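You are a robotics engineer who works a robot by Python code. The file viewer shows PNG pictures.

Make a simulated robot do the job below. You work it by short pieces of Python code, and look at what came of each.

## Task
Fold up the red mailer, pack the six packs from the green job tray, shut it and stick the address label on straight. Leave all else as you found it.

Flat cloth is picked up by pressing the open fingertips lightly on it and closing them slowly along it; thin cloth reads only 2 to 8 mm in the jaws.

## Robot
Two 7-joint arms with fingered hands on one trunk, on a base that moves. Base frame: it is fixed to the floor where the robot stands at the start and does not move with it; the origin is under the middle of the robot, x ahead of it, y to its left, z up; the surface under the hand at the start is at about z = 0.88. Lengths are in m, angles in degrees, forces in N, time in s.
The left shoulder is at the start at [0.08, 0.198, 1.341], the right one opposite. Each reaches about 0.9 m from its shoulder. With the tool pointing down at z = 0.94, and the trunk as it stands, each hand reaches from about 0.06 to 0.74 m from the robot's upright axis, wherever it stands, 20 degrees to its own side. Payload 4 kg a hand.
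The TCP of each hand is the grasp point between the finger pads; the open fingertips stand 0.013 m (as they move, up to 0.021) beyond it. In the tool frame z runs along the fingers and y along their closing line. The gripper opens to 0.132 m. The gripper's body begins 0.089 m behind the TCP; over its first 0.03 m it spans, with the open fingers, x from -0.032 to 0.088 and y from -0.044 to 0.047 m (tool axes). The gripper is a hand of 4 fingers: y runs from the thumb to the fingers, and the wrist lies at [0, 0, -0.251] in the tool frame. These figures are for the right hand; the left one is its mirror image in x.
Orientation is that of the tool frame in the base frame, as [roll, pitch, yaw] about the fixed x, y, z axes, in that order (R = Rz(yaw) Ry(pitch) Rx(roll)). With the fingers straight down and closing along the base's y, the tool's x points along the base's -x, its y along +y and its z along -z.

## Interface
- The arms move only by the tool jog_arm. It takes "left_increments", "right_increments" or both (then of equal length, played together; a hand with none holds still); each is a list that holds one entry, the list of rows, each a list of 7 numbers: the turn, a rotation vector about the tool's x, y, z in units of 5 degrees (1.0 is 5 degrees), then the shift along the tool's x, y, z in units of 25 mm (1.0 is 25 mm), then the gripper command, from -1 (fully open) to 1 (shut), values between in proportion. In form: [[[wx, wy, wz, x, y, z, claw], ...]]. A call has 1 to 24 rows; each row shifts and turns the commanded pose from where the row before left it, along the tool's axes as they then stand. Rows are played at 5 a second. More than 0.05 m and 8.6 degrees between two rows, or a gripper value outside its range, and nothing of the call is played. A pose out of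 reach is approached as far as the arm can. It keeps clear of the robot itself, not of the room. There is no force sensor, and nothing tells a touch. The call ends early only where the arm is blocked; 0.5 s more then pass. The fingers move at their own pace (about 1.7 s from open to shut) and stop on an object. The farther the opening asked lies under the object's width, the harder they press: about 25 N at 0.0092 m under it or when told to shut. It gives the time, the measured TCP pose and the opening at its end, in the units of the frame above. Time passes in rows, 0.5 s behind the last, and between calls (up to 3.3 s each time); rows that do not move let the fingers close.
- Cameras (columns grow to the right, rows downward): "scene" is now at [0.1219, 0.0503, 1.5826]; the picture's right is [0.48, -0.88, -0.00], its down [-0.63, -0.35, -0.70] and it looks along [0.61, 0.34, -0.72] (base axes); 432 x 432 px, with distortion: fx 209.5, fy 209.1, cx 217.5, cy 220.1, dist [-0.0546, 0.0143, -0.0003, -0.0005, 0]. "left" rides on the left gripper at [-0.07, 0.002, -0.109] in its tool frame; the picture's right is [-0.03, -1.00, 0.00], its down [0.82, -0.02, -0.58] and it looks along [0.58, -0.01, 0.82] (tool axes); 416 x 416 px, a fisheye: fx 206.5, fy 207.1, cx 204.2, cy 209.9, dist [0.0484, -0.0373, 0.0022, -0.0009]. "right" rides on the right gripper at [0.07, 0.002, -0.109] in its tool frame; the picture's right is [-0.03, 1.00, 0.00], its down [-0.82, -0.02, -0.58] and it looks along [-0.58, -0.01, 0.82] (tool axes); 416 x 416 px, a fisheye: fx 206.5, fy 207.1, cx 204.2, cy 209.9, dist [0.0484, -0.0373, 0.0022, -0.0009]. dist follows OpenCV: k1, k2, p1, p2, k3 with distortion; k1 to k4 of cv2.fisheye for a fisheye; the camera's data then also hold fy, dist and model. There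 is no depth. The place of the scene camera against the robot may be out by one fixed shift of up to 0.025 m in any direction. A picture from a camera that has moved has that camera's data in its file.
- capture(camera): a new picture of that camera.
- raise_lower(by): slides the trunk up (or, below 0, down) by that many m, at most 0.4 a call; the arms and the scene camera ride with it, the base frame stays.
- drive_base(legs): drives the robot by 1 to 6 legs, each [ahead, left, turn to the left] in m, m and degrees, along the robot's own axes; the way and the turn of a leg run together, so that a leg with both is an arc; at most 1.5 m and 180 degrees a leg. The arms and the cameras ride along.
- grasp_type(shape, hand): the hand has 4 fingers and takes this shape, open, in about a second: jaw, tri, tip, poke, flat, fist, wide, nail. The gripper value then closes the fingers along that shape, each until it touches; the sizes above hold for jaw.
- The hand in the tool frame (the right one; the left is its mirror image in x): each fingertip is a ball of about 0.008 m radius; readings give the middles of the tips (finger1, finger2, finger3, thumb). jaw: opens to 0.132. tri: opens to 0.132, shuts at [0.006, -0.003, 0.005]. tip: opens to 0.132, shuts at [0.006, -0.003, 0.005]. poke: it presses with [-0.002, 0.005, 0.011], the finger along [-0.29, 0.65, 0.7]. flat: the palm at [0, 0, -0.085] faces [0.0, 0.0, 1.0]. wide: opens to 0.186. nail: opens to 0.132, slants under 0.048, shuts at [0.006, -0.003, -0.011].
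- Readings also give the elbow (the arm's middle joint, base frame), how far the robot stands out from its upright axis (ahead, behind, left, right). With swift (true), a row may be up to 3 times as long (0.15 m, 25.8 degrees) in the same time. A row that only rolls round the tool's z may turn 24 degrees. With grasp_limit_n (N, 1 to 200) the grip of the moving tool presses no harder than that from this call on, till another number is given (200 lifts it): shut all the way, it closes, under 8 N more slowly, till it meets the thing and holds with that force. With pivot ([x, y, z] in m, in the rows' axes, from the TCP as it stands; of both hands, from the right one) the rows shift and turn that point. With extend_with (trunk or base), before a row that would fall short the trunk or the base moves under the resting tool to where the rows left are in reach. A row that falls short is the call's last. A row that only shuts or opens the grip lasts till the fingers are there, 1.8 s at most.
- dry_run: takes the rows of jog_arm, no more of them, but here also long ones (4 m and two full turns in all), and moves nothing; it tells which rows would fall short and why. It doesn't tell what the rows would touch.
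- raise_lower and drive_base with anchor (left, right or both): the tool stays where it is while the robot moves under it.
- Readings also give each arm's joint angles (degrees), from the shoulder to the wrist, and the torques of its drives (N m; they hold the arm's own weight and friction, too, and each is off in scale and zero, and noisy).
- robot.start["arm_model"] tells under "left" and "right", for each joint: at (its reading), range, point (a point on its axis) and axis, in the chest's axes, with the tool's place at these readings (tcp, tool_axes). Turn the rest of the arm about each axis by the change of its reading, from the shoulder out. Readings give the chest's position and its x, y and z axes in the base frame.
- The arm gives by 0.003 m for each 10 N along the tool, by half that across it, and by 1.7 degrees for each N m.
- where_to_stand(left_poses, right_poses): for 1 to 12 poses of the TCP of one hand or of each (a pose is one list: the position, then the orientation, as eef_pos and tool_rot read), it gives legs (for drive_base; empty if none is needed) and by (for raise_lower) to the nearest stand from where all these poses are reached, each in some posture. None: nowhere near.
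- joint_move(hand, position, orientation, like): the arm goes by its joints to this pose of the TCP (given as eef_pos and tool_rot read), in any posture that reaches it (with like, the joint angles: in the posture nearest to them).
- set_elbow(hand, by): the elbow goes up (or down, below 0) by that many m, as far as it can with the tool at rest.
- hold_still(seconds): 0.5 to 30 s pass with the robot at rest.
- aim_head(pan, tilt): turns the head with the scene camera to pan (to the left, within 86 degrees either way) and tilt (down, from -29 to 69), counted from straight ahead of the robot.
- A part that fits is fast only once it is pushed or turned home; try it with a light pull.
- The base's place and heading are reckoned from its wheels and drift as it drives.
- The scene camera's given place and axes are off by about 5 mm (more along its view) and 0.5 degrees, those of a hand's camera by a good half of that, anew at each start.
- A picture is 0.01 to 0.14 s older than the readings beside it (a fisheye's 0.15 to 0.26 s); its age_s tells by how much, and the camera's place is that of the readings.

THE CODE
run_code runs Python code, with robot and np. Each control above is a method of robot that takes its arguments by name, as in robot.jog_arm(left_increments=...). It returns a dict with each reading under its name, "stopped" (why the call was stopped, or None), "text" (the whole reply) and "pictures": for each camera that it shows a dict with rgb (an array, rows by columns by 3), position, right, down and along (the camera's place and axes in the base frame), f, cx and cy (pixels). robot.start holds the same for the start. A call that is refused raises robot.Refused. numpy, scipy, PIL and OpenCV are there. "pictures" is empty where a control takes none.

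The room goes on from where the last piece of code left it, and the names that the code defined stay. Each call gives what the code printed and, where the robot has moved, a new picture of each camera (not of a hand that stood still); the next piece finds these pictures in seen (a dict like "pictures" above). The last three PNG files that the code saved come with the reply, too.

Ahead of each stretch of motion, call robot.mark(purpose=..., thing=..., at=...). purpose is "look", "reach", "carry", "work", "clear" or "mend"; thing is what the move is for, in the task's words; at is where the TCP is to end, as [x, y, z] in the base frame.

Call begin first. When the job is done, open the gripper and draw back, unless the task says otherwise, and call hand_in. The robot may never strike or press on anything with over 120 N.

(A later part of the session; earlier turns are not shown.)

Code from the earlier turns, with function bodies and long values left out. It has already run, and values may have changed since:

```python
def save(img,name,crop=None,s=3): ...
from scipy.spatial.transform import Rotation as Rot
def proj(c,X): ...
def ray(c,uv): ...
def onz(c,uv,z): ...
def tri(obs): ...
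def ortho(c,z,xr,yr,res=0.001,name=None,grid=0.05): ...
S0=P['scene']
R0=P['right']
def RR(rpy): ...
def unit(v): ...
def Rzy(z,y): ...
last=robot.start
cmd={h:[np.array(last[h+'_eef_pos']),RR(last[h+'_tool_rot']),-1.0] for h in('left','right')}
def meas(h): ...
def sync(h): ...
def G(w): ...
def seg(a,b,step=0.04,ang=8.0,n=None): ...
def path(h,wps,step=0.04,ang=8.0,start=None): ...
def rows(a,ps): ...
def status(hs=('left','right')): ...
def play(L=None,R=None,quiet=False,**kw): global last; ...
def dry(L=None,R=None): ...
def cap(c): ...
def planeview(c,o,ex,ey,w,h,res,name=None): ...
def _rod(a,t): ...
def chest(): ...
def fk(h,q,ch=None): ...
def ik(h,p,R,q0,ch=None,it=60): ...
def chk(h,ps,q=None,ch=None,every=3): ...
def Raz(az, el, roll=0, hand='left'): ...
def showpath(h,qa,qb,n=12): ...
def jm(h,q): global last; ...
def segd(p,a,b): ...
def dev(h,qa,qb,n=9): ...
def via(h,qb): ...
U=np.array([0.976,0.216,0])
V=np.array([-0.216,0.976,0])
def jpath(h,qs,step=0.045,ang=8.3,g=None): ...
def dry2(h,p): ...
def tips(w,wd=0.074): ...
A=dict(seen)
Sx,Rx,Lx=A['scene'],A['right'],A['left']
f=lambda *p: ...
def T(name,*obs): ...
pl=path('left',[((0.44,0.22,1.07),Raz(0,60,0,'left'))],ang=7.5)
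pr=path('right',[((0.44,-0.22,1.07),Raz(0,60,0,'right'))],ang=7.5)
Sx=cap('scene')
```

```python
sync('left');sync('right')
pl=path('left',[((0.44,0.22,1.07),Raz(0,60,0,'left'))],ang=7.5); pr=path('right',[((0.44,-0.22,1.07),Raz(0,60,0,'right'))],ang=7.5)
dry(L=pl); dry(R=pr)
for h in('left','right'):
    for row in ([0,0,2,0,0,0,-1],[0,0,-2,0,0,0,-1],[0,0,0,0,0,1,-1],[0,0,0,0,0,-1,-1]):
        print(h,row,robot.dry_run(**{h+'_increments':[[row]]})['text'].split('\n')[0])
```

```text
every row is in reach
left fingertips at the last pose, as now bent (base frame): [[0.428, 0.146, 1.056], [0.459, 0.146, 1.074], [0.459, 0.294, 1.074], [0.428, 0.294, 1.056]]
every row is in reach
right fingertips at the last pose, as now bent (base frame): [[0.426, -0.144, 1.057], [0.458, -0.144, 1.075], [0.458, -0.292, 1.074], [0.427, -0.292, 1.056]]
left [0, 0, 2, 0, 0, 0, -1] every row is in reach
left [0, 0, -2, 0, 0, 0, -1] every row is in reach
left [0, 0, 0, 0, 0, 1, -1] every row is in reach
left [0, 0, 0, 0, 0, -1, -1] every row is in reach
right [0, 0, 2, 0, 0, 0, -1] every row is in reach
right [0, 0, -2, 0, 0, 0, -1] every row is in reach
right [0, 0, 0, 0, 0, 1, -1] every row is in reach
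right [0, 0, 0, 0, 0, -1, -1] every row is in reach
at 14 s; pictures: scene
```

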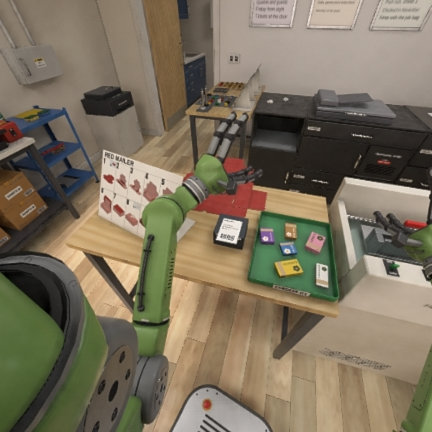

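```python
qr={}
for h,s in(('left',1),('right',-1)):
    q,e,a=ik(h,np.array([0.56,0.2*s,1.11]),Raz(0,55,0,h),[0,-25,75,70,40,-110,-45],it=200); qr[h]=q; print(np.round(q),e,a)
    showpath(h,last[h+'_joint angles'],q,6)
pl=jpath('left',[last['left_joint angles'],qr['left']],ang=7); pr=jpath('right',[last['right_joint angles'],qr['right']],ang=7)
print(len(pl),len(pr))
robot.mark(purpose='mend',thing='arms clear of the own trunk',at=[0.56,0.2,1.11])
play(L=pl,R=pr); print(last['left_joint torques'],last['right_joint torques'],last['stands out'])
```

```text
[   1.  -25.   85.   74.   43. -123.  -48.] 5.616942786740127e-07 5.505410772075169e-05
[ 22 -44  85  83  88 -48 -33] [0.58 0.23 1.32] z [ 0.9  -0.32  0.29] off 0.00 card 0.069
[ 18 -40  85  81  79 -63 -36] [0.59 0.17 1.27] z [ 0.88 -0.46  0.05] off 0.05 card 0.039
[ 13 -37  85  79  70 -78 -39] [0.59 0.14 1.22] z [ 0.84 -0.5  -0.23] off 0.07 card 0.016
[  9 -33  85  78  61 -93 -42] [0.59 0.14 1.17] z [ 0.77 -0.42 -0.49] off 0.07 card 0.005
[   5  -29   85   76   52 -108  -45] [0.58 0.16 1.13] z [ 0.68 -0.24 -0.69] off 0.04 card 0.006
[   1  -25   85   74   43 -123  -48] [0.56 0.2  1.11] z [ 0.57 -0.   -0.82] off 0.00 card 0.023
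[   0.  -25.   85.   74.   43. -123.  -48.] 5.678454723826575e-07 5.4703873554709845e-05
[  8 -38  88  65  76 -38 -39] [ 0.65 -0.15  1.27] z [0.91 0.37 0.18] off 0.00 card -0.014
[  6 -35  88  67  70 -55 -41] [ 0.64 -0.11  1.24] z [ 0.86  0.51 -0.03] off 0.05 card -0.018
[  5 -33  87  69  63 -72 -43] [ 0.62 -0.09  1.19] z [ 0.8   0.53 -0.27] off 0.08 card -0.021
[  3 -30  87  70  56 -89 -44] [ 0.61 -0.11  1.15] z [ 0.74  0.44 -0.51] off 0.08 card -0.019
[   2  -28   86   72   49 -106  -46] [ 0.59 -0.14  1.12] z [ 0.67  0.25 -0.7 ] off 0.05 card -0.005
[   0  -25   85   74   43 -123  -48] [ 0.56 -0.2   1.11] z [ 0.57  0.   -0.82] off 0.00 card 0.023
18 16
STOPPED stopped in row 1 (left hand): the arm was blocked; the commanded pose is now the measured one
time: 14.5
left_eef_pos: [0.5798, 0.2277, 1.3223]
left_tool_rot: [72.9, 11.4, 67.0]
left_gripper_width: 0.1317
left_shape: jaw
left_fingertips: [[-0.0182, 0.0737, 0.0052], [0.018, 0.0743, 0.0051], [0.0185, -0.0736, 0.0051], [-0.0177, -0.0729, 0.0053]]
left_joint angles: [22.0, -44.1, 84.9, 83.2, 88.3, -47.6, -32.8]
left_joint torques: [3.73, 1.42, 11.9, 5.49, 0.7, 0.61, -0.06]
left_elbow: [0.0968, 0.2048, 1.1123]
right_eef_pos: [0.6487, -0.1508, 1.2648]
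right_tool_rot: [79.8, -8.1, 113.7]
right_gripper_width: 0.132
right_shape: jaw
right_fingertips: [[0.017, 0.0743, 0.0051], [-0.0182, 0.0739, 
left pos [0.5798 0.2277 1.3223] err mm [ 19.8  27.7 212.3] rot err [-106.7  -32.5   22.3] w 0.1317 q [22.0, -44.1, 84.9, 83.2, 88.3, -47.6, -32.8] elbow [0.0968, 0.2048, 1.1123]
right pos [ 0.6487 -0.1508  1.2648] err mm [ 88.7  49.2 154.8] rot err [100.2 -28.  -23.5] w 0.132 q [7.8, -37.7, 88.3, 65.1, 76.5, -37.6, -39.4] elbow [0.1316, -0.2056, 1.1211]
t 14.5 base [-0.0007, -0.0004, 0.1] chest [0.0026, 0.0, 1.3342] stopped stopped in row 1 (left hand): the arm was blocked; the commanded pose is now the measured one
[3.73, 1.42, 11.9, 5.49, 0.7, 0.61, -0.06] [-0.36, 6.01, 12.84, 6.11, 0.47, 0.51, -0.06] [0.679, 0.275, 0.371, 0.306]
at 14 s; pictures: scene
```

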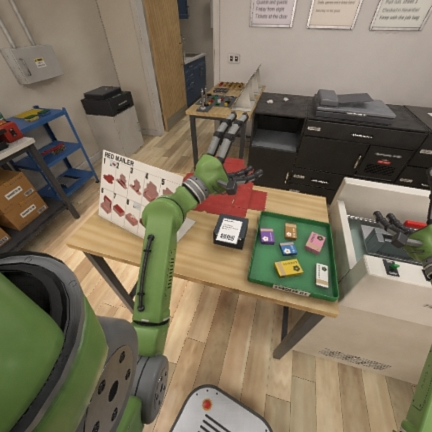

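```python
def play(L=None,R=None,quiet=False,**kw):
    global last
    ps={h:list(p) for h,p in(('left',L),('right',R)) if p}
    n=max(len(p) for p in ps.values())
    for h in ps: ps[h]+= [ps[h][-1]]*(n-len(ps[h]))
    k=int(np.ceil(n/24)); m=int(np.ceil(n/k))
    for i in range(0,n,m):
        args={h+'_increments':[rows(cmd[h],ps[h][i:i+m])] for h in ps}
        last=robot.jog_arm(**args,**kw)
        for h in ps: cmd[h]=list(ps[h][i:i+m][-1])
        if last['stopped']:
            print('STOPPED at chunk',i,last['stopped']); status(ps.keys())
            for h in ps: sync(h); print(h,'torques',last[h+'_joint torques'])
            return False
    extra=[l for l in last['text'].split('\n') if ':' not in l or 'short' in l or 'allow' in l]
    if extra: print(extra)
    if not quiet: status(ps.keys())
    return True
sync('left');sync('right')
pl=path('left',[(cmd['left'][0]+[0.06,-0.01,0],None)],step=0.021)
play(L=pl); print(last['left_joint torques'])
```

```text
STOPPED at chunk 0 stopped in row 1 (left hand): the arm was blocked; the commanded pose is now the measured one
left pos [0.5798 0.2277 1.3223] err mm [-60.  10.   0.] rot err [0. 0. 0.] w 0.1317 q [22.0, -44.1, 84.9, 83.2, 88.3, -47.6, -32.7] elbow [0.0968, 0.2048, 1.1123]
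t 15.0 base [-0.0007, -0.0004, 0.1] chest [0.0026, 0.0, 1.3342] stopped stopped in row 1 (left hand): the arm was blocked; the commanded pose is now the measured one
left torques [3.65, 1.37, 11.98, 5.97, 0.59, 0.68, -0.03]
[3.65, 1.37, 11.98, 5.97, 0.59, 0.68, -0.03]
at 15 s; pictures: scene
```

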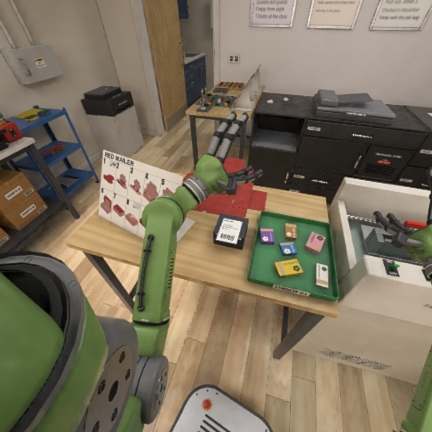

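```python
try:
    last=robot.set_elbow(hand='left',by=-0.04); print(last['text'])
except robot.Refused as e: print('refused',e)
```

```text
time: 15.8
left_eef_pos: [0.5796, 0.2281, 1.3226]
left_tool_rot: [72.9, 11.5, 67.0]
left_gripper_width: 0.1317
left_shape: jaw
left_fingertips: [[-0.0182, 0.0737, 0.0052], [0.018, 0.0743, 0.0051], [0.0185, -0.0736, 0.0051], [-0.0177, -0.0729, 0.0053]]
left_joint angles: [22.1, -43.4, 84.7, 83.7, 87.4, -48.0, -31.2]
left_joint torques: [0.27, 3.99, 11.44, 5.4, 0.69, 0.7, 0.0]
left_elbow: [0.1004, 0.2057, 1.1041]
right_eef_pos: [0.6486, -0.1507, 1.2649]
right_tool_rot: [79.8, -8.1, 113.7]
right_gripper_width: 0.132
right_shape: jaw
right_fingertips: [[0.017, 0.0743, 0.0051], [-0.0182, 0.0739, 0.0053], [-0.0178, -0.0741, 0.0048], [0.0176, -0.074, 0.0052]]
right_joint angles: [7.8, -37.8, 89.0, 64.9, 75.9, -37.8, -38.6]
right_joint torques: [-0.54, 6.65, 13.1, 7.05, 0.61, 0.53, -0.18]
right_elbow: [0.1328, -0.2059, 1.1209]
trunk travel left (down, up): [-0.743, 0.097]
robot x, y, heading: [-0.0007, -0.0004, 0.1]
stands out: [0.679, 0.275, 0.372, 0.307]
chest position: [0.0013, 0.0004, 1.3303]
chest axes: [[1.0, 0.0, -0.0013], [0.0, 1.0, -0.0001], [0.0013, 0.0001, 1.0]]
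head pan, tilt: [28.9, 45.8]
at 16 s; pictures: scene
```

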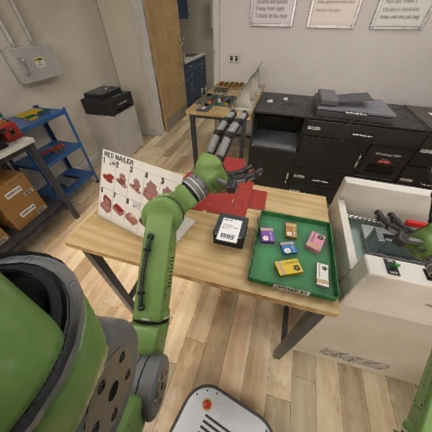

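```python
sync('left');sync('right')
qa=np.array(last['left_joint angles']); qm=qa+(qr['left']-qa)*0.25; qm[1]=-33; qm[3]-=5
pl=jpath('left',[qa,qm,qr['left']],ang=7)
qa=np.array(last['right_joint angles']); qm=qa+(qr['right']-qa)*0.35; qm[1]=-30; qm[3]-=3; qm[0]+=4
pr=jpath('right',[qa,qm,qr['right']],ang=7)
print(len(pl),len(pr),min(np.linalg.norm(tips(a)[:,None]-tips(b)[None],axis=2).min() for a,b in zip(pr,pl)))
robot.mark(purpose='reach',thing='red mailer',at=[0.56,0.2,1.11])
play(L=pl,R=pr); print(last['left_joint torques'],last['right_joint torques'],last['stands out'])
```

```text
17 16 0.14679543294656233
["left joints allow a turn about the tool's z of: [150.0, -220.0]", "right joints allow a turn about the tool's z of: [220.0, -150.0]"]
left pos [0.5599 0.2006 1.1064] err mm [1.3 0.3 0.2] rot err [0.1 0.  0.1] w 0.1317 q [0.4, -26.3, 85.1, 74.8, 42.2, -122.0, -48.2] elbow [0.1658, 0.1992, 1.1293]
right pos [ 0.5579 -0.1966  1.1054] err mm [-0.7  3.1 -0.8] rot err [-0.1  0.1  0. ] w 0.132 q [-0.2, -33.9, 96.3, 66.4, 38.0, -115.0, -51.7] elbow [0.1498, -0.1952, 1.1493]
t 20.4 base [-0.0007, -0.0004, 0.1] chest [0.0023, 0.0002, 1.3353] stopped None
[0.34, 6.79, 11.58, 5.24, 0.07, 0.37, -0.04] [-0.97, 6.83, 12.75, 5.74, -0.01, 0.44, -0.2] [0.59, 0.275, 0.284, 0.28]
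at 20 s; pictures: scene, right, left
```

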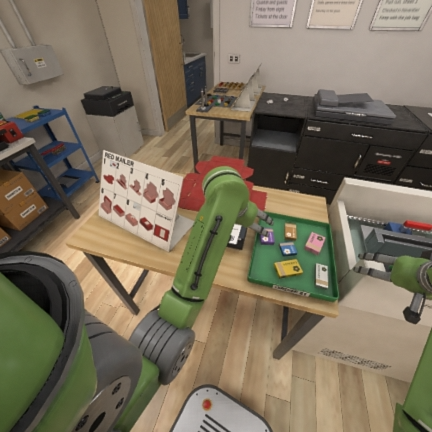

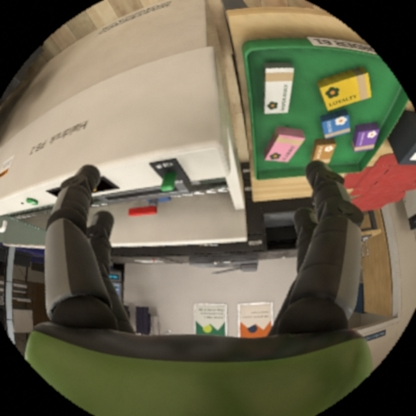

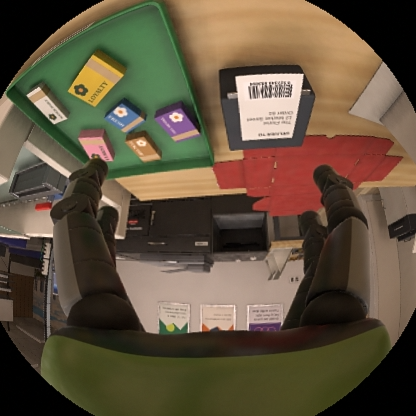

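```python
def avg(cam,n=4):
    ims=[cap(cam) for i in range(n)]; c=dict(ims[0]); c['rgb']=np.mean([i['rgb'] for i in ims],0).astype(np.uint8); return c
B={c:avg(c) for c in('scene','left','right')}
save(B['left']['rgb'],'a.png',(200,50,416,230),6)
save(B['left']['rgb'],'b.png',(0,0,220,190),6)
save(B['right']['rgb'],'c.png',(230,20,416,220),6)
```

```text
at 20 s; pictures: a.png, b.png, c.png
```

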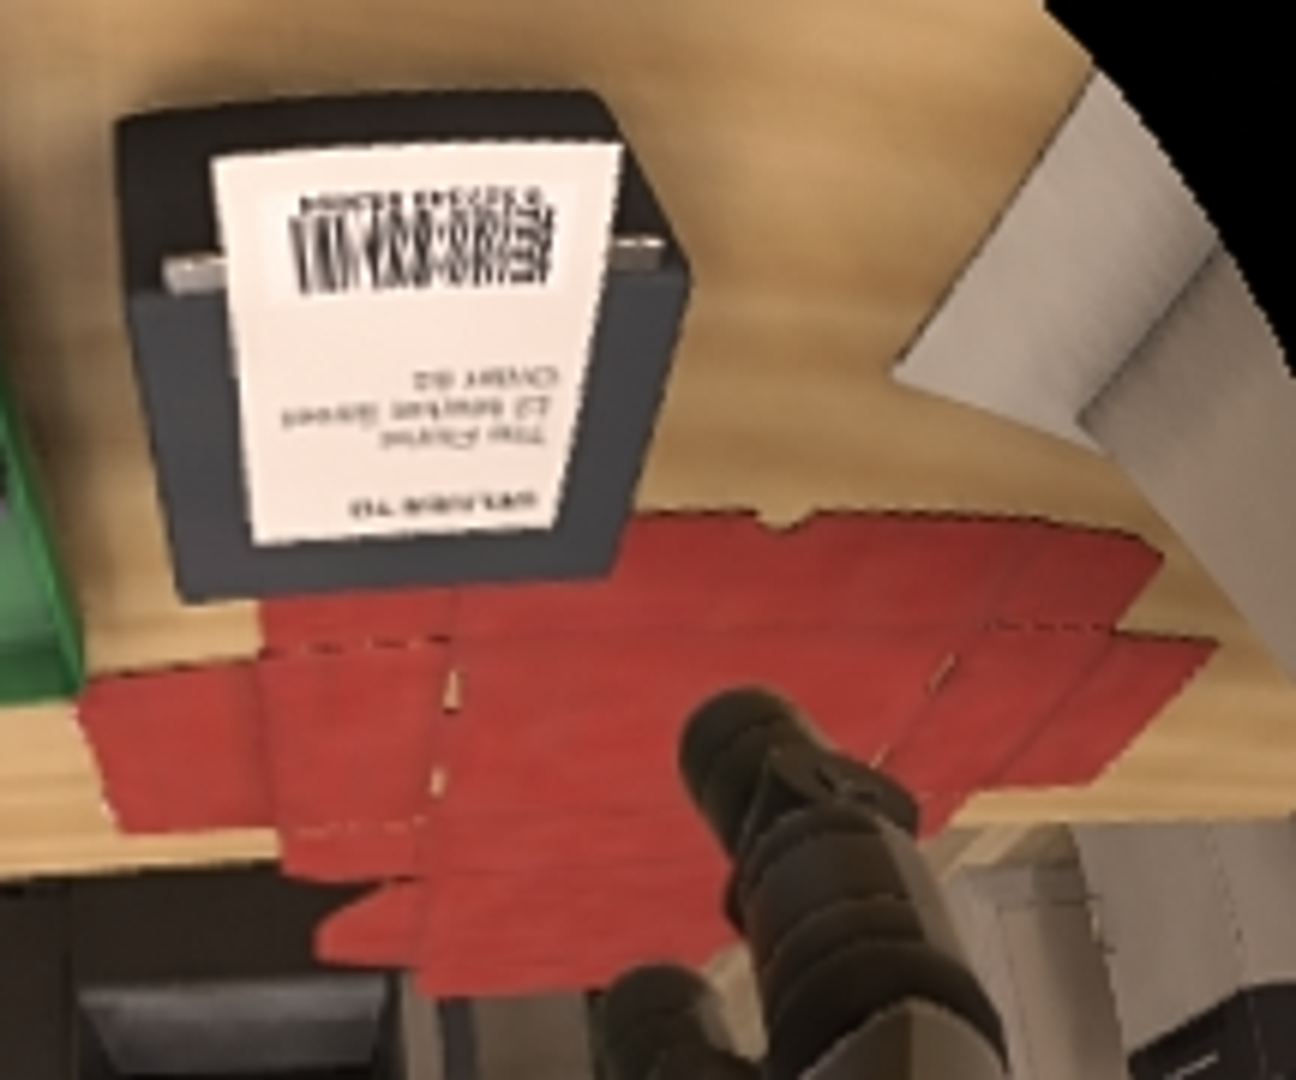

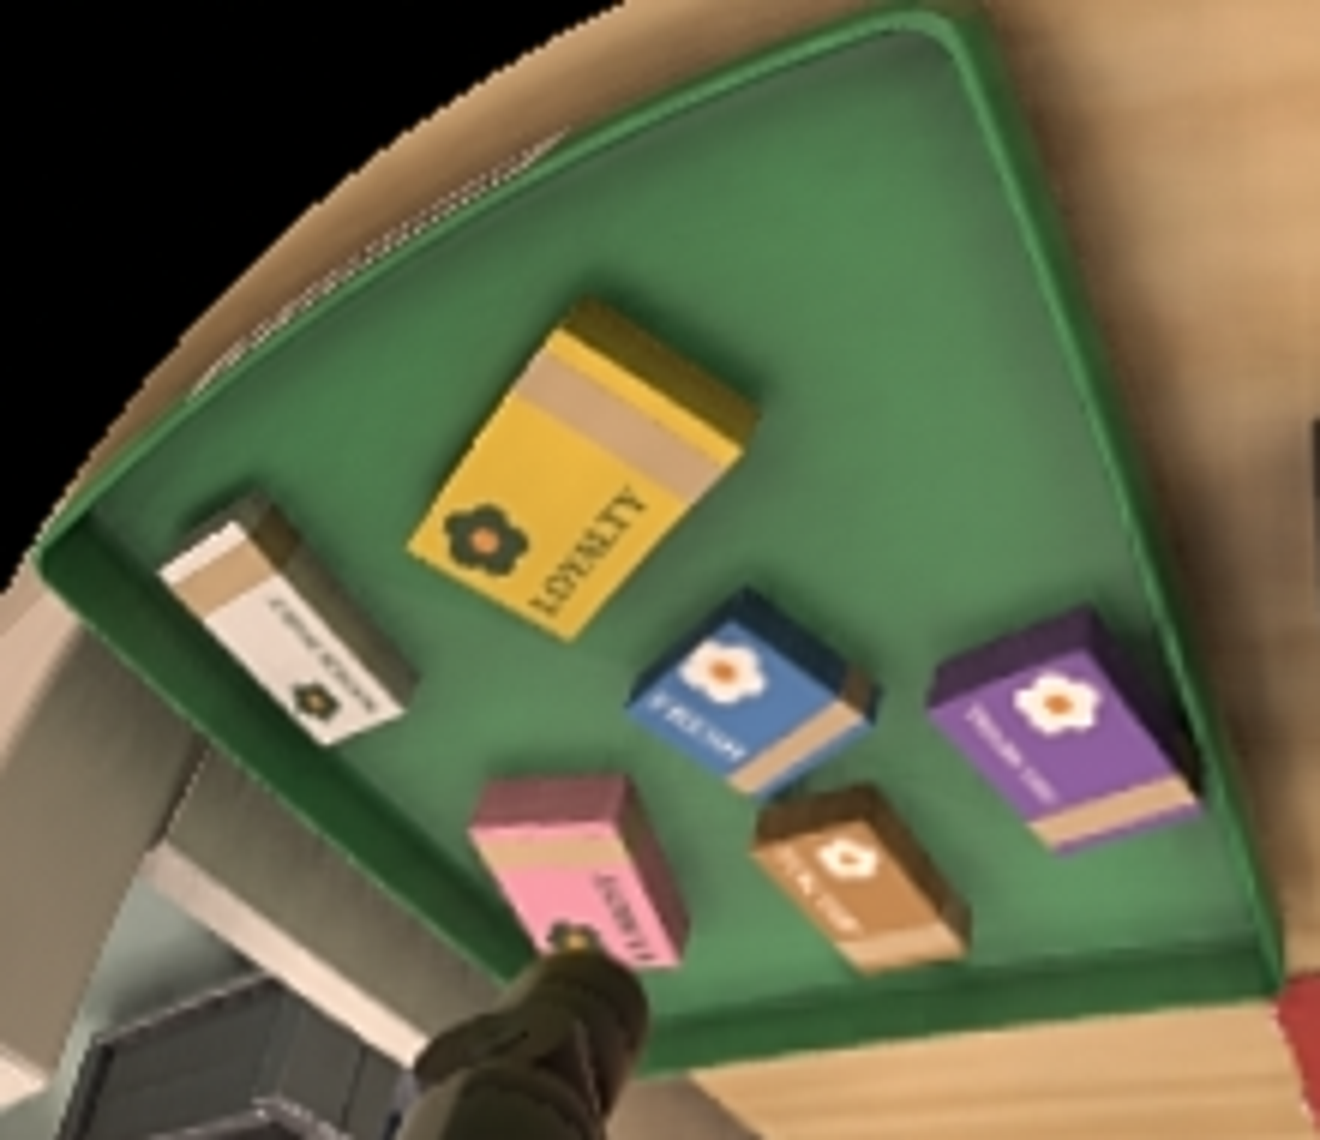

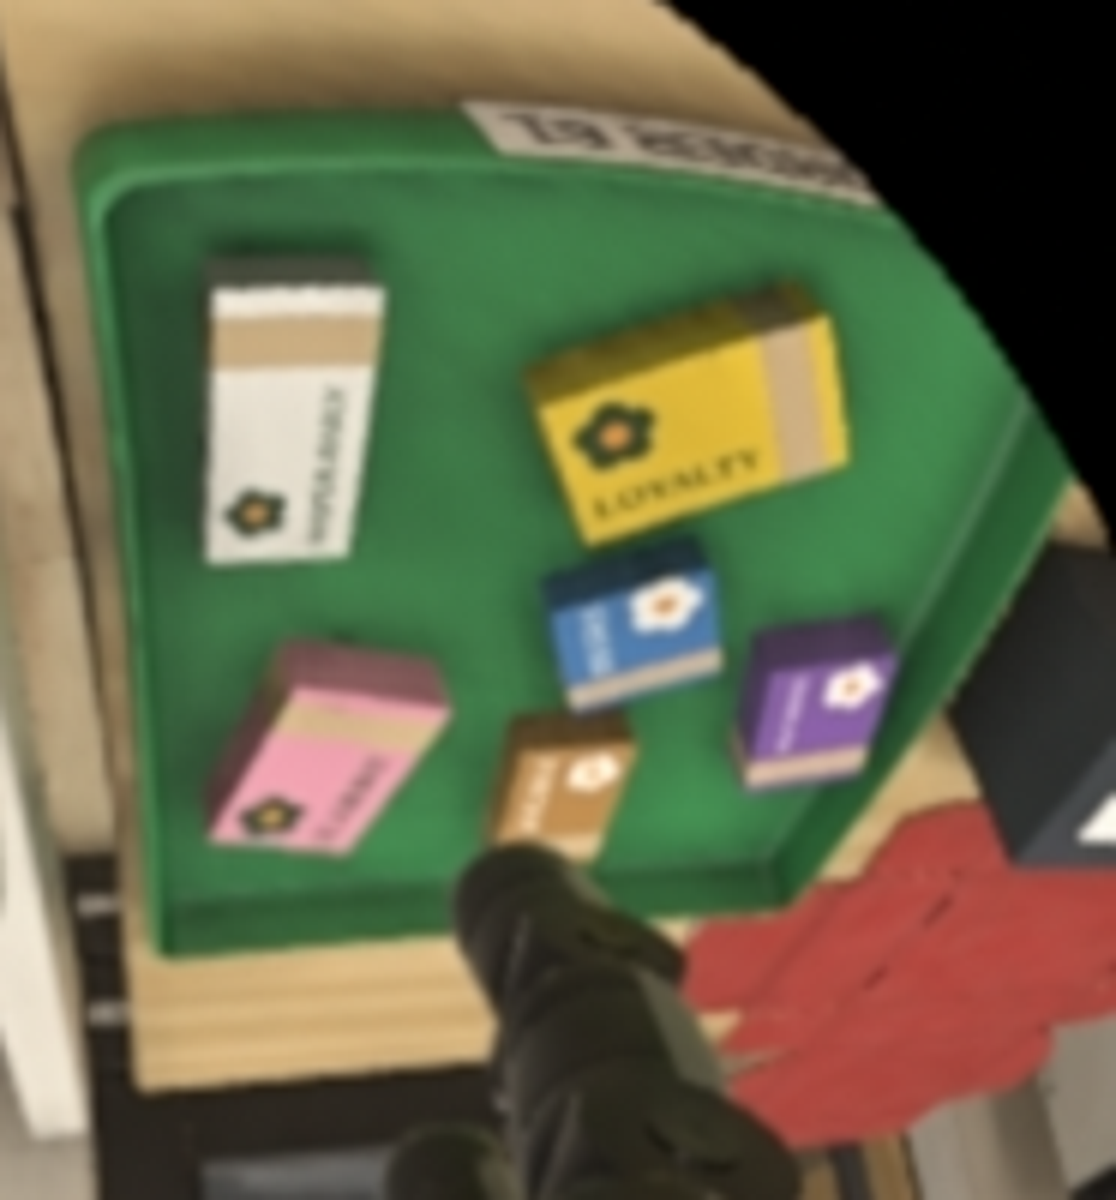

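```python
def px(p,o=(0,0),s=1): return np.array(p,float)/s+np.array(o)-0.5
D={'yellow':([(558,331),(742,452),(569,641),(406,548)],[(830,315),(847,460),(590,545),(540,408)],[(551,184),(622,275),(486,378),(413,297)]),
'white':([(237,521),(403,713),(328,746),(159,573)],[(385,290),(348,555),(207,562),(213,290)],[(312,258),(360,415),(298,431),(245,283)]),
'blue':([(735,620),(868,720),(757,798),(628,712)],[(712,567),(722,668),(575,712),(552,607)],[(583,385),(627,450),(550,502),(497,432)]),
'purple':([(1082,645),(1203,808),(1060,856),(928,713)],[(897,652),(858,778),(747,790),(765,665)],[(747,410),(769,512),(698,540),(662,440)]),
'brown':([(866,820),(965,955),(865,972),(755,850)],[(635,745),(592,860),None,(520,750)],[(603,515),(623,608),(563,621),(532,532)]),
'pink':([(612,822),(680,966),None,(471,828)],[(452,710),(348,855),(212,840),(296,688)],[(467,505),(462,612),(382,609),(371,500)])}
packs0={}
for k,(a,b,c) in D.items():
    X=[];E=[]
    for i in range(4):
        obs=[(cam,px(p[i],o,s)) for cam,p,o,s in((B['left'],a,(0,0),6),(B['right'],b,(230,20),6),(R0,c,(0,0),2.5)) if p[i]]
        x,e=tri(obs);X.append(x);E.append(np.abs(e).max())
    X=np.array(X);packs0[k]=X; e1=(X[1]-X[0]+X[2]-X[3])/2; e2=(X[3]-X[0]+X[2]-X[1])/2; c0=X.mean(0)
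    print(k,'c',np.round(c0,3),'uv %.3f %.3f'%(c0@U,c0@V),'size %.3f %.3f'%(np.linalg.norm(e1),np.linalg.norm(e2)),'ang %.1f %.1f'%(np.degrees(np.arctan2(e1[1],e1[0])),np.degrees(np.arctan2(e2[1],e2[0]))),'z',np.round(X[:,2],3),E)
lab0=[]
for a,b in(((212,158),(938,279)),((622,143),(1022,280)),((552,528),(1003,464)),((254,545),(919,482))):
    x,e=tri([(B['left'],px(a,(200,50),6)),(R0,px(b,(0,0),2.5))]); lab0.append(x); print(np.round(x,4),'uv %.3f %.3f'%(x@U,x@V),e)
print('disp foot',tri([(B['left'],px((116,124),(200,50),6)),(R0,px((832,310),(0,0),2.5))]))
print('disp top near right',tri([(B['left'],px((131,293),(200,50),6)),(R0,px((902,345),(0,0),2.5))]))
print('disp top far right',tri([(B['left'],px((184,603),(200,50),6)),(R0,px((890,518),(0,0),2.5))]))
print('table corner',tri([(B['right'],px((140,1090),(230,20),6)),(R0,px((470,781),(0,0),2.5)),(Lx,px((947,382),(0,0),2.5))]))
ortho(B['left'],0.876,(0.55,1.3),(0.1,0.9),0.0007,'a.png');
```

```text
yellow c [0.607 0.031 0.9  ] uv 0.599 -0.101 size 0.056 0.088 ang 38.3 -51.7 z [0.9   0.9   0.9   0.899] [np.float64(2.2), np.float64(1.9), np.float64(2.2), np.float64(2.0)]
white c [ 0.635 -0.085  0.897] uv 0.601 -0.220 size 0.091 0.041 ang 9.6 -78.9 z [0.897 0.897 0.896 0.896] [np.float64(1.9), np.float64(2.4), np.float64(2.9), np.float64(2.0)]
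blue c [0.697 0.056 0.896] uv 0.692 -0.095 size 0.052 0.056 ang 34.5 -54.8 z [0.896 0.897 0.897 0.895] [np.float64(1.2), np.float64(2.0), np.float64(1.7), np.float64(2.0)]
purple c [0.718 0.153 0.9  ] uv 0.734 -0.006 size 0.075 0.052 ang 25.8 -63.6 z [0.901 0.902 0.902 0.897] [np.float64(0.8), np.float64(1.3), np.float64(1.2), np.float64(2.0)]
brown c [0.795 0.071 0.896] uv 0.791 -0.102 size 0.084 0.048 ang 14.4 -68.3 z [0.897 0.899 0.891 0.895] [np.float64(1.7), np.float64(1.6), np.float64(0.7), np.float64(2.2)]
pink c [ 0.774 -0.035  0.904] uv 0.748 -0.201 size 0.085 0.058 ang -6.3 -97.6 z [0.902 0.903 0.908 0.901] [np.float64(1.4), np.float64(2.0), np.float64(0.7), np.float64(2.6)]
[0.5739 0.2311 0.9527] uv 0.610 0.102 [array([-0.2, -0.3]), array([0.2, 0.3])]
[0.5566 0.3061 0.9521] uv 0.609 0.179 [array([-0.2, -0.5]), array([0.3, 0.4])]
[0.6706 0.333  0.9542] uv 0.726 0.180 [array([0.2, 0.4]), array([-0.2, -0.4])]
[0.6874 0.2576 0.9533] uv 0.727 0.103 [array([-0.1, -0.2]), array([0.1, 0.2])]
disp foot (array([0.61290565, 0.21833707, 0.8789157 ]), [array([-0.4, -0.7]), array([0.5, 0.7])])
disp top near right (array([0.61237516, 0.2196033 , 0.94738146]), [array([-0.2, -0.5]), array([0.3, 0.4])])
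disp top far right (array([0.71062573, 0.24250937, 0.95552918]), [array([-0.1, -0.3]), array([0.2, 0.3])])
table corner (array([ 1.10954128, -0.03278297,  0.88267625]), [array([ 0.3, -0.4]), array([ 0.3, -1.1]), array([-1. , -0.9])])
at 20 s; pictures: a.png
```

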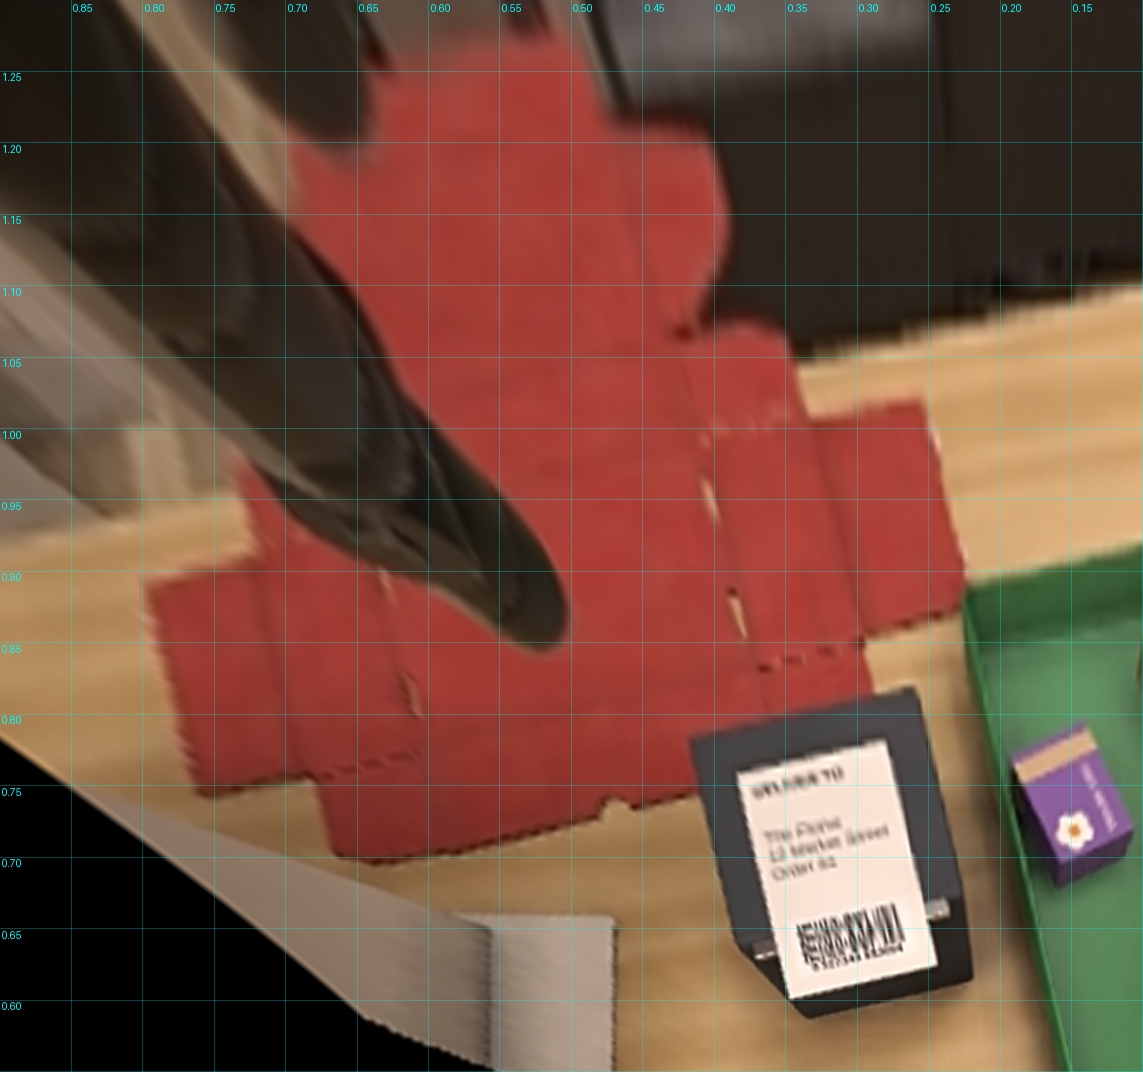

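```python
def drive(legs,**kw):
    global last
    last=robot.drive_base(legs=legs,**kw); sync('left');sync('right'); status(); print(last['text'].split('\n')[-1]); return last
robot.mark(purpose='reach',thing='red mailer',at=[0.9,0.5,1.11])
drive([[-0.15,0.25,0],[0,0.6,0],[0,0.393,-30]]);
```

```text
left pos [0.5241 1.1002 1.1058] err mm [0. 0. 0.] rot err [0. 0. 0.] w 0.1317 q [0.4, -26.3, 85.1, 74.8, 42.2, -122.0, -48.2] elbow [0.1826, 1.2965, 1.1285]
right pos [0.3237 0.7566 1.1051] err mm [0. 0. 0.] rot err [0. 0. 0.] w 0.132 q [-0.2, -34.0, 96.3, 66.6, 37.9, -114.9, -51.7] elbow [-0.029, 0.9587, 1.1509]
t 28.0 base [-0.0586, 1.2064, -30.2] chest [-0.0605, 1.2047, 1.3354] stopped None
head pan, tilt: [28.9, 45.8]
at 28 s; pictures: scene, right, left
```

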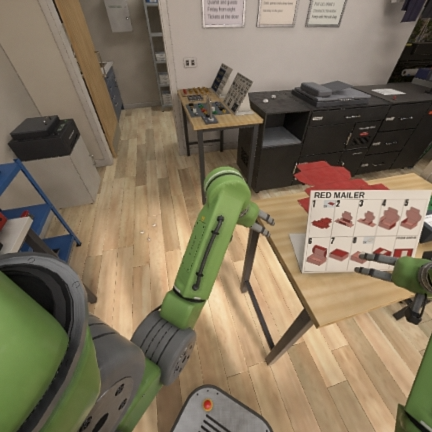

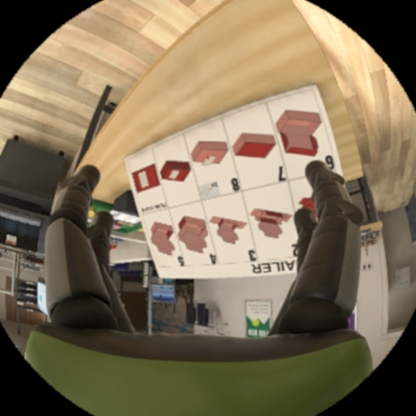

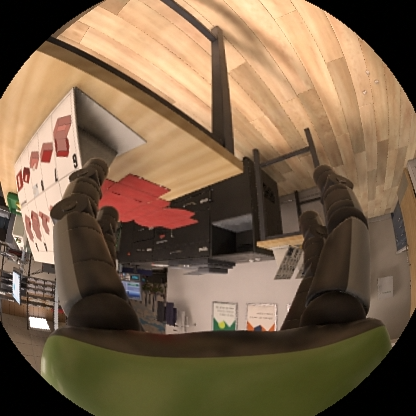

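```python
C1=dict(seen)
robot.mark(purpose='reach',thing='red mailer',at=[0.9,0.5,1.11])
drive([[0,0.84,-60],[0,0.84,-60]]);
last=robot.aim_head(pan=15,tilt=50)
```

```text
left pos [0.9949 0.7405 1.1072] err mm [0. 0. 0.] rot err [0. 0. 0.] w 0.1317 q [0.4, -26.3, 85.1, 74.9, 42.2, -122.0, -48.2] elbow [1.3233, 0.9573, 1.1269]
right pos [0.7803 1.0726 1.1054] err mm [0. 0. 0.] rot err [0. 0. 0.] w 0.132 q [-0.2, -34.0, 96.3, 66.6, 37.9, -114.9, -51.7] elbow [1.1192, 1.2958, 1.1501]
t 37.4 base [1.355, 1.2102, -146.8] chest [1.3519, 1.2113, 1.3354] stopped None
cut short: leg 1, 2
at 39 s; pictures: scene, right, left
```

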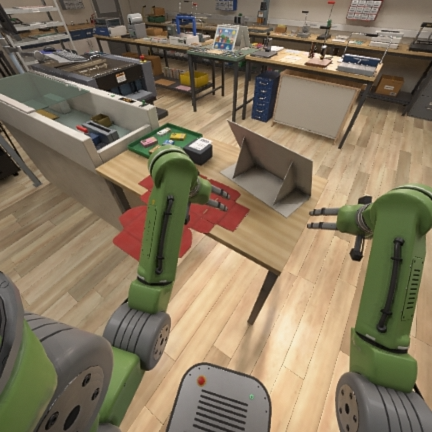

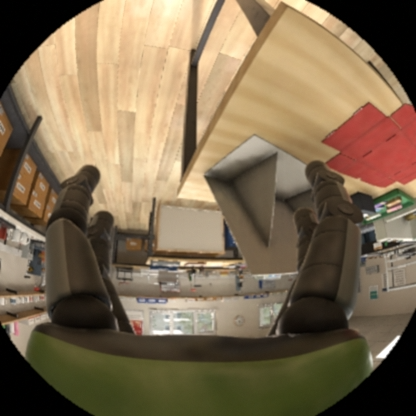

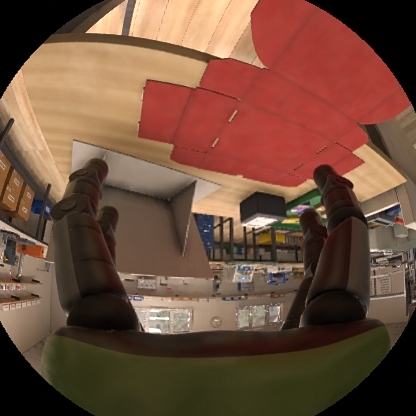

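```python
C2={c:avg(c) for c in('scene','left','right')}
print(last['text'].split('\n')[-6:])
save(C2['left']['rgb'],'a.png',(120,0,416,240),4.5)
ortho(C2['left'],0.876,(0.45,1.4),(0.1,1.1),0.0008,'b.png');
ortho(C2['scene'],0.876,(0.2,1.4),(-0.25,1.1),0.0012,'c.png');
```

```text
['trunk travel left (down, up): [-0.745, 0.095]', 'robot x, y, heading: [1.355, 1.2102, -146.8]', 'stands out: [0.59, 0.275, 0.284, 0.279]', 'chest position: [1.3535, 1.2091, 1.3344]', 'chest axes: [[-0.8383, -0.5452, -0.0016], [0.5452, -0.8383, -0.0001], [-0.0013, -0.0009, 1.0]]', 'head pan, tilt: [15.0, 50.1]']
at 39 s; pictures: a.png, b.png, c.png
```

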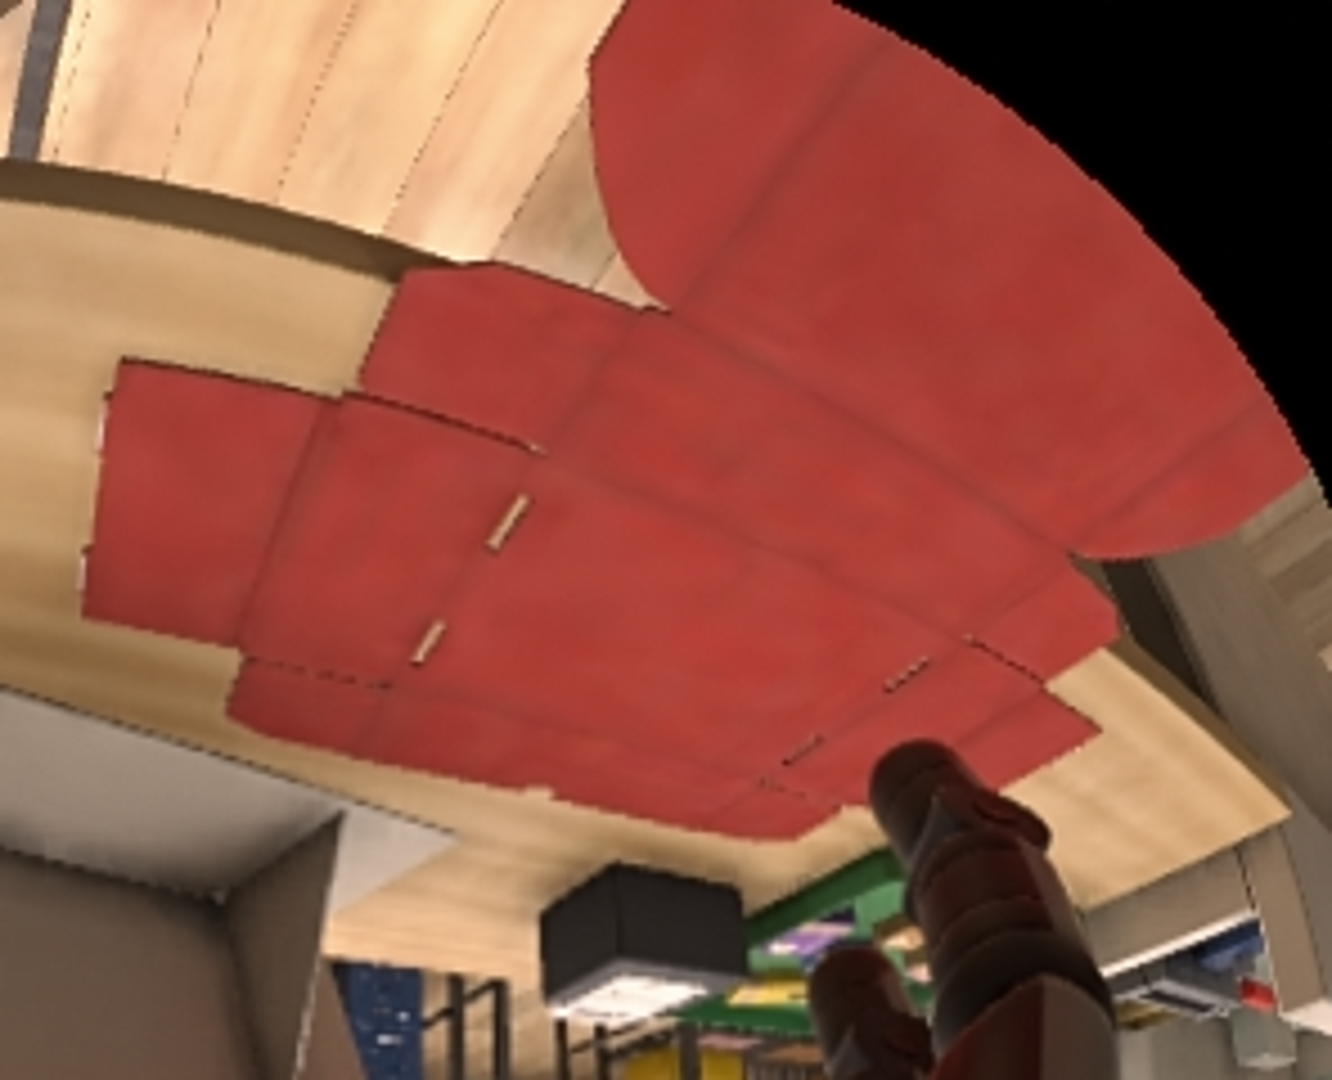

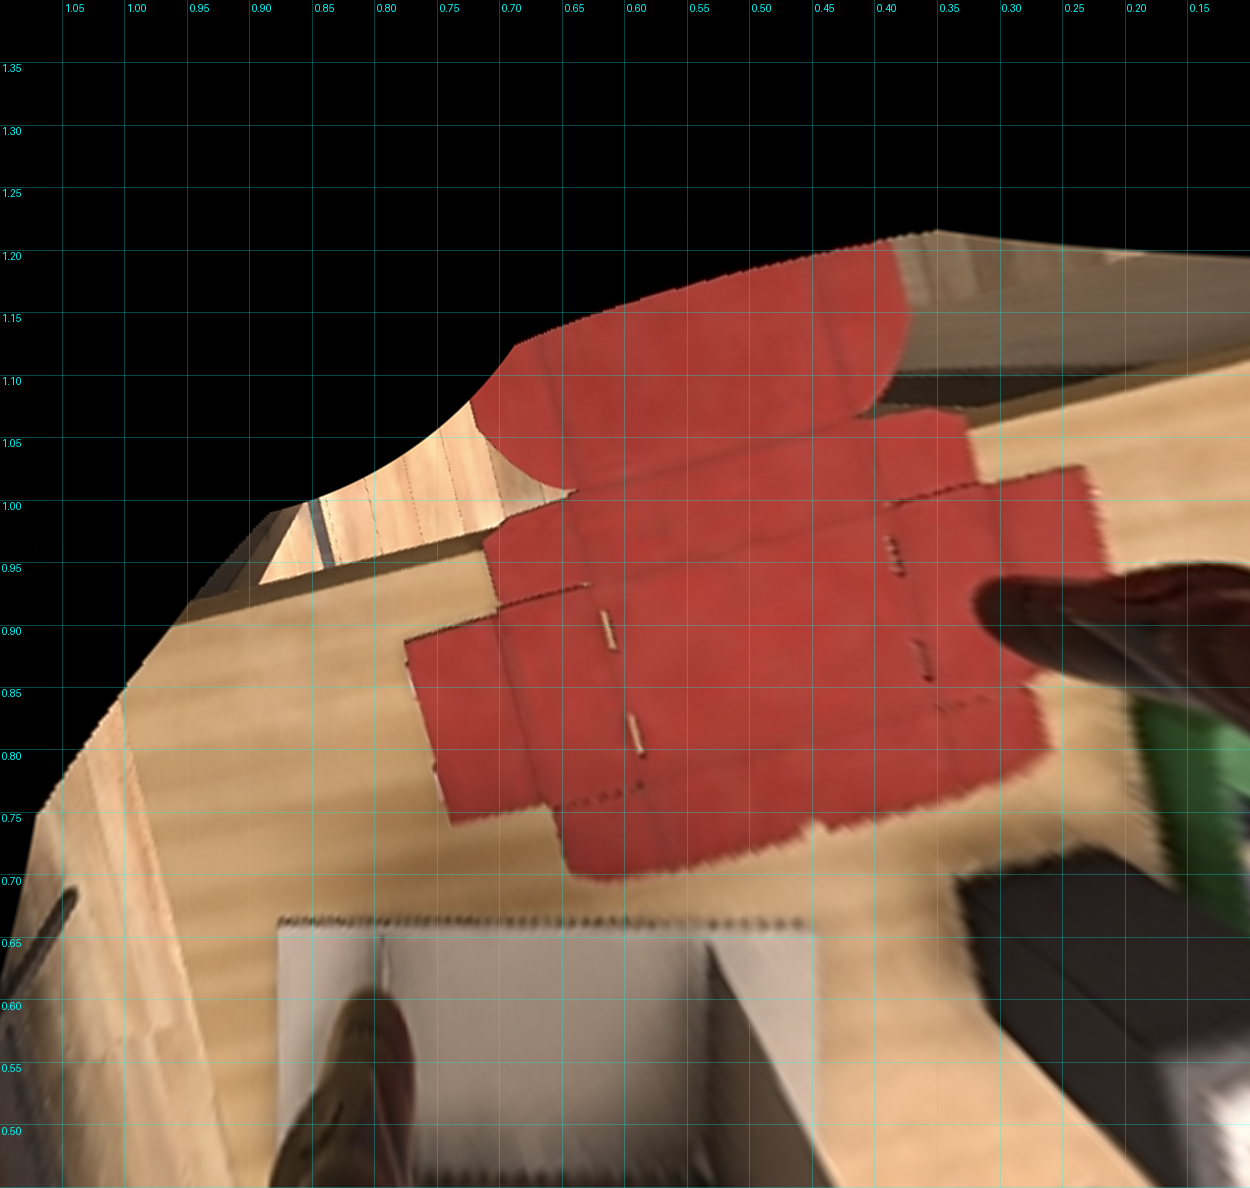

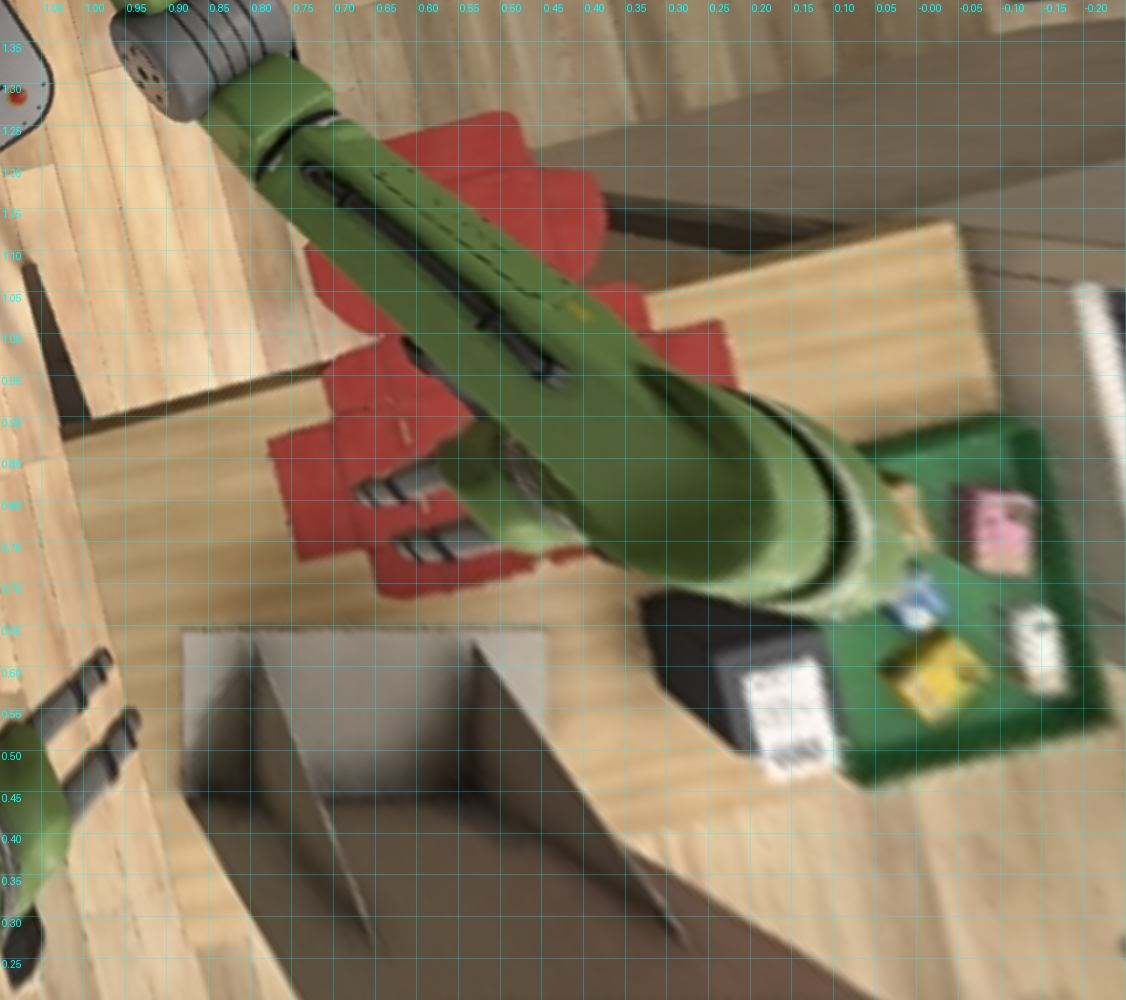

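```python
def legto(x,y,hd):
    x0,y0,h0=last['robot x, y, heading']; dh=(hd-h0+180)%360-180; t=np.radians(dh); a=np.radians(h0)
    d=np.array([[np.cos(a),np.sin(a)],[-np.sin(a),np.cos(a)]])@np.array([x-x0,y-y0])
    M=np.eye(2) if abs(t)<1e-6 else np.array([[np.sin(t),-(1-np.cos(t))],[1-np.cos(t),np.sin(t)]])/t
    v=np.linalg.solve(M,d); return [float(v[0]),float(v[1]),float(dh)]
def simleg(leg,n=6):
    x,y,h=last['robot x, y, heading']; 
    for i in range(60):
        a=np.radians(h+leg[2]/120); x+=(leg[0]*np.cos(a)-leg[1]*np.sin(a))/60; y+=(leg[0]*np.sin(a)+leg[1]*np.cos(a))/60; h+=leg[2]/60
        if i%10==9:
            a=np.radians(h); print(np.round([x,y,h],2),[np.round([x+0.59*np.cos(a)-s*np.sin(a),y+0.59*np.sin(a)+s*np.cos(a)],2) for s in(-0.28,0.28)])
leg=legto(1.335,0.60,-166); print(leg); simleg(leg)
robot.mark(purpose='reach',thing='red mailer',at=[0.8,0.5,1.11])
drive([leg]); last=robot.aim_head(pan=0,tilt=58)
```

```text
[0.263853050765932, 0.5537448523692728, -19.19999999999999]
[   1.37    1.11 -150.  ] [array([0.71, 1.06]), array([0.99, 0.57])]
[   1.37    1.01 -153.2 ] [array([0.72, 0.99]), array([0.97, 0.49])]
[   1.37    0.9  -156.4 ] [array([0.72, 0.92]), array([0.94, 0.41])]
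[   1.36    0.8  -159.6 ] [array([0.71, 0.86]), array([0.91, 0.33])]
[   1.35    0.7  -162.8 ] [array([0.71, 0.79]), array([0.87, 0.26])]
[   1.33    0.6  -166.  ] [array([0.69, 0.73]), array([0.83, 0.19])]
left pos [0.8316 0.2789 1.1063] err mm [0. 0. 0.] rot err [0. 0. 0.] w 0.1317 q [0.4, -26.3, 85.1, 74.8, 42.2, -122.0, -48.2] elbow [1.2112, 0.3717, 1.1291]
right pos [0.7423 0.6643 1.1059] err mm [0. 0. 0.] rot err [0. 0. 0.] w 0.132 q [-0.2, -34.0, 96.3, 66.5, 37.9, -114.9, -51.7] elbow [1.1374, 0.7597, 1.1501]
t 42.6 base [1.3338, 0.6039, -166.8] chest [1.3287, 0.6028, 1.3342] stopped None
head pan, tilt: [15.0, 50.1]
at 44 s; pictures: scene, right, left
```

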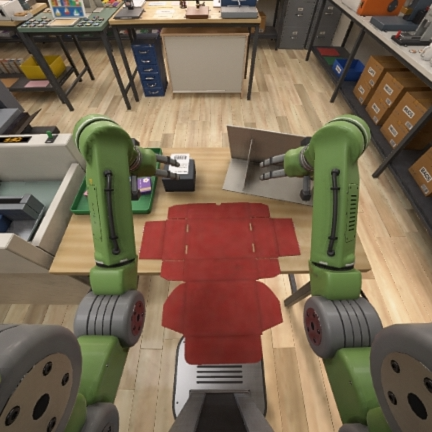

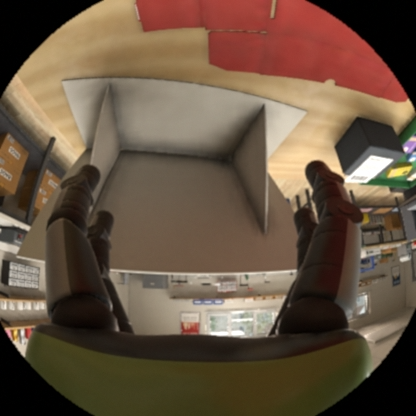

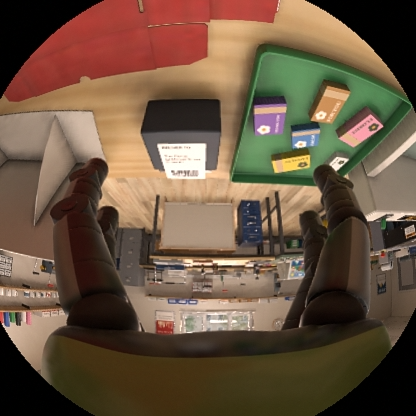

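```python
D0={c:avg(c) for c in('scene','left','right')}
W={'o':np.array([0.88,0.487,0.]),'a':-166.0}
def WR(): return Rot.from_euler('z',W['a'],degrees=True)
def w2b(p): return WR().apply(np.asarray(p,float))+W['o']
def b2w(p): return WR().inv().apply(np.asarray(p,float)-W['o'])
def camW(c):
    d=dict(c); d['position']=b2w(c['position'])
    for k in('right','down','along'): d[k]=WR().inv().apply(c[k])
    return d
ZT=0.876
ortho(camW(D0['scene']),ZT,(-0.42,0.35),(-0.4,0.45),0.0007,'a.png');
ortho(camW(D0['left']),ZT,(-0.05,0.5),(-0.2,0.62),0.0006,'b.png');
ortho(camW(D0['right']),ZT,(-0.05,0.4),(-0.45,0.35),0.0006,'c.png');
print(b2w(last['chest position']))
```

```text
[-0.46353218 -0.00315514  1.3349    ]
at 44 s; pictures: a.png, b.png, c.png
```

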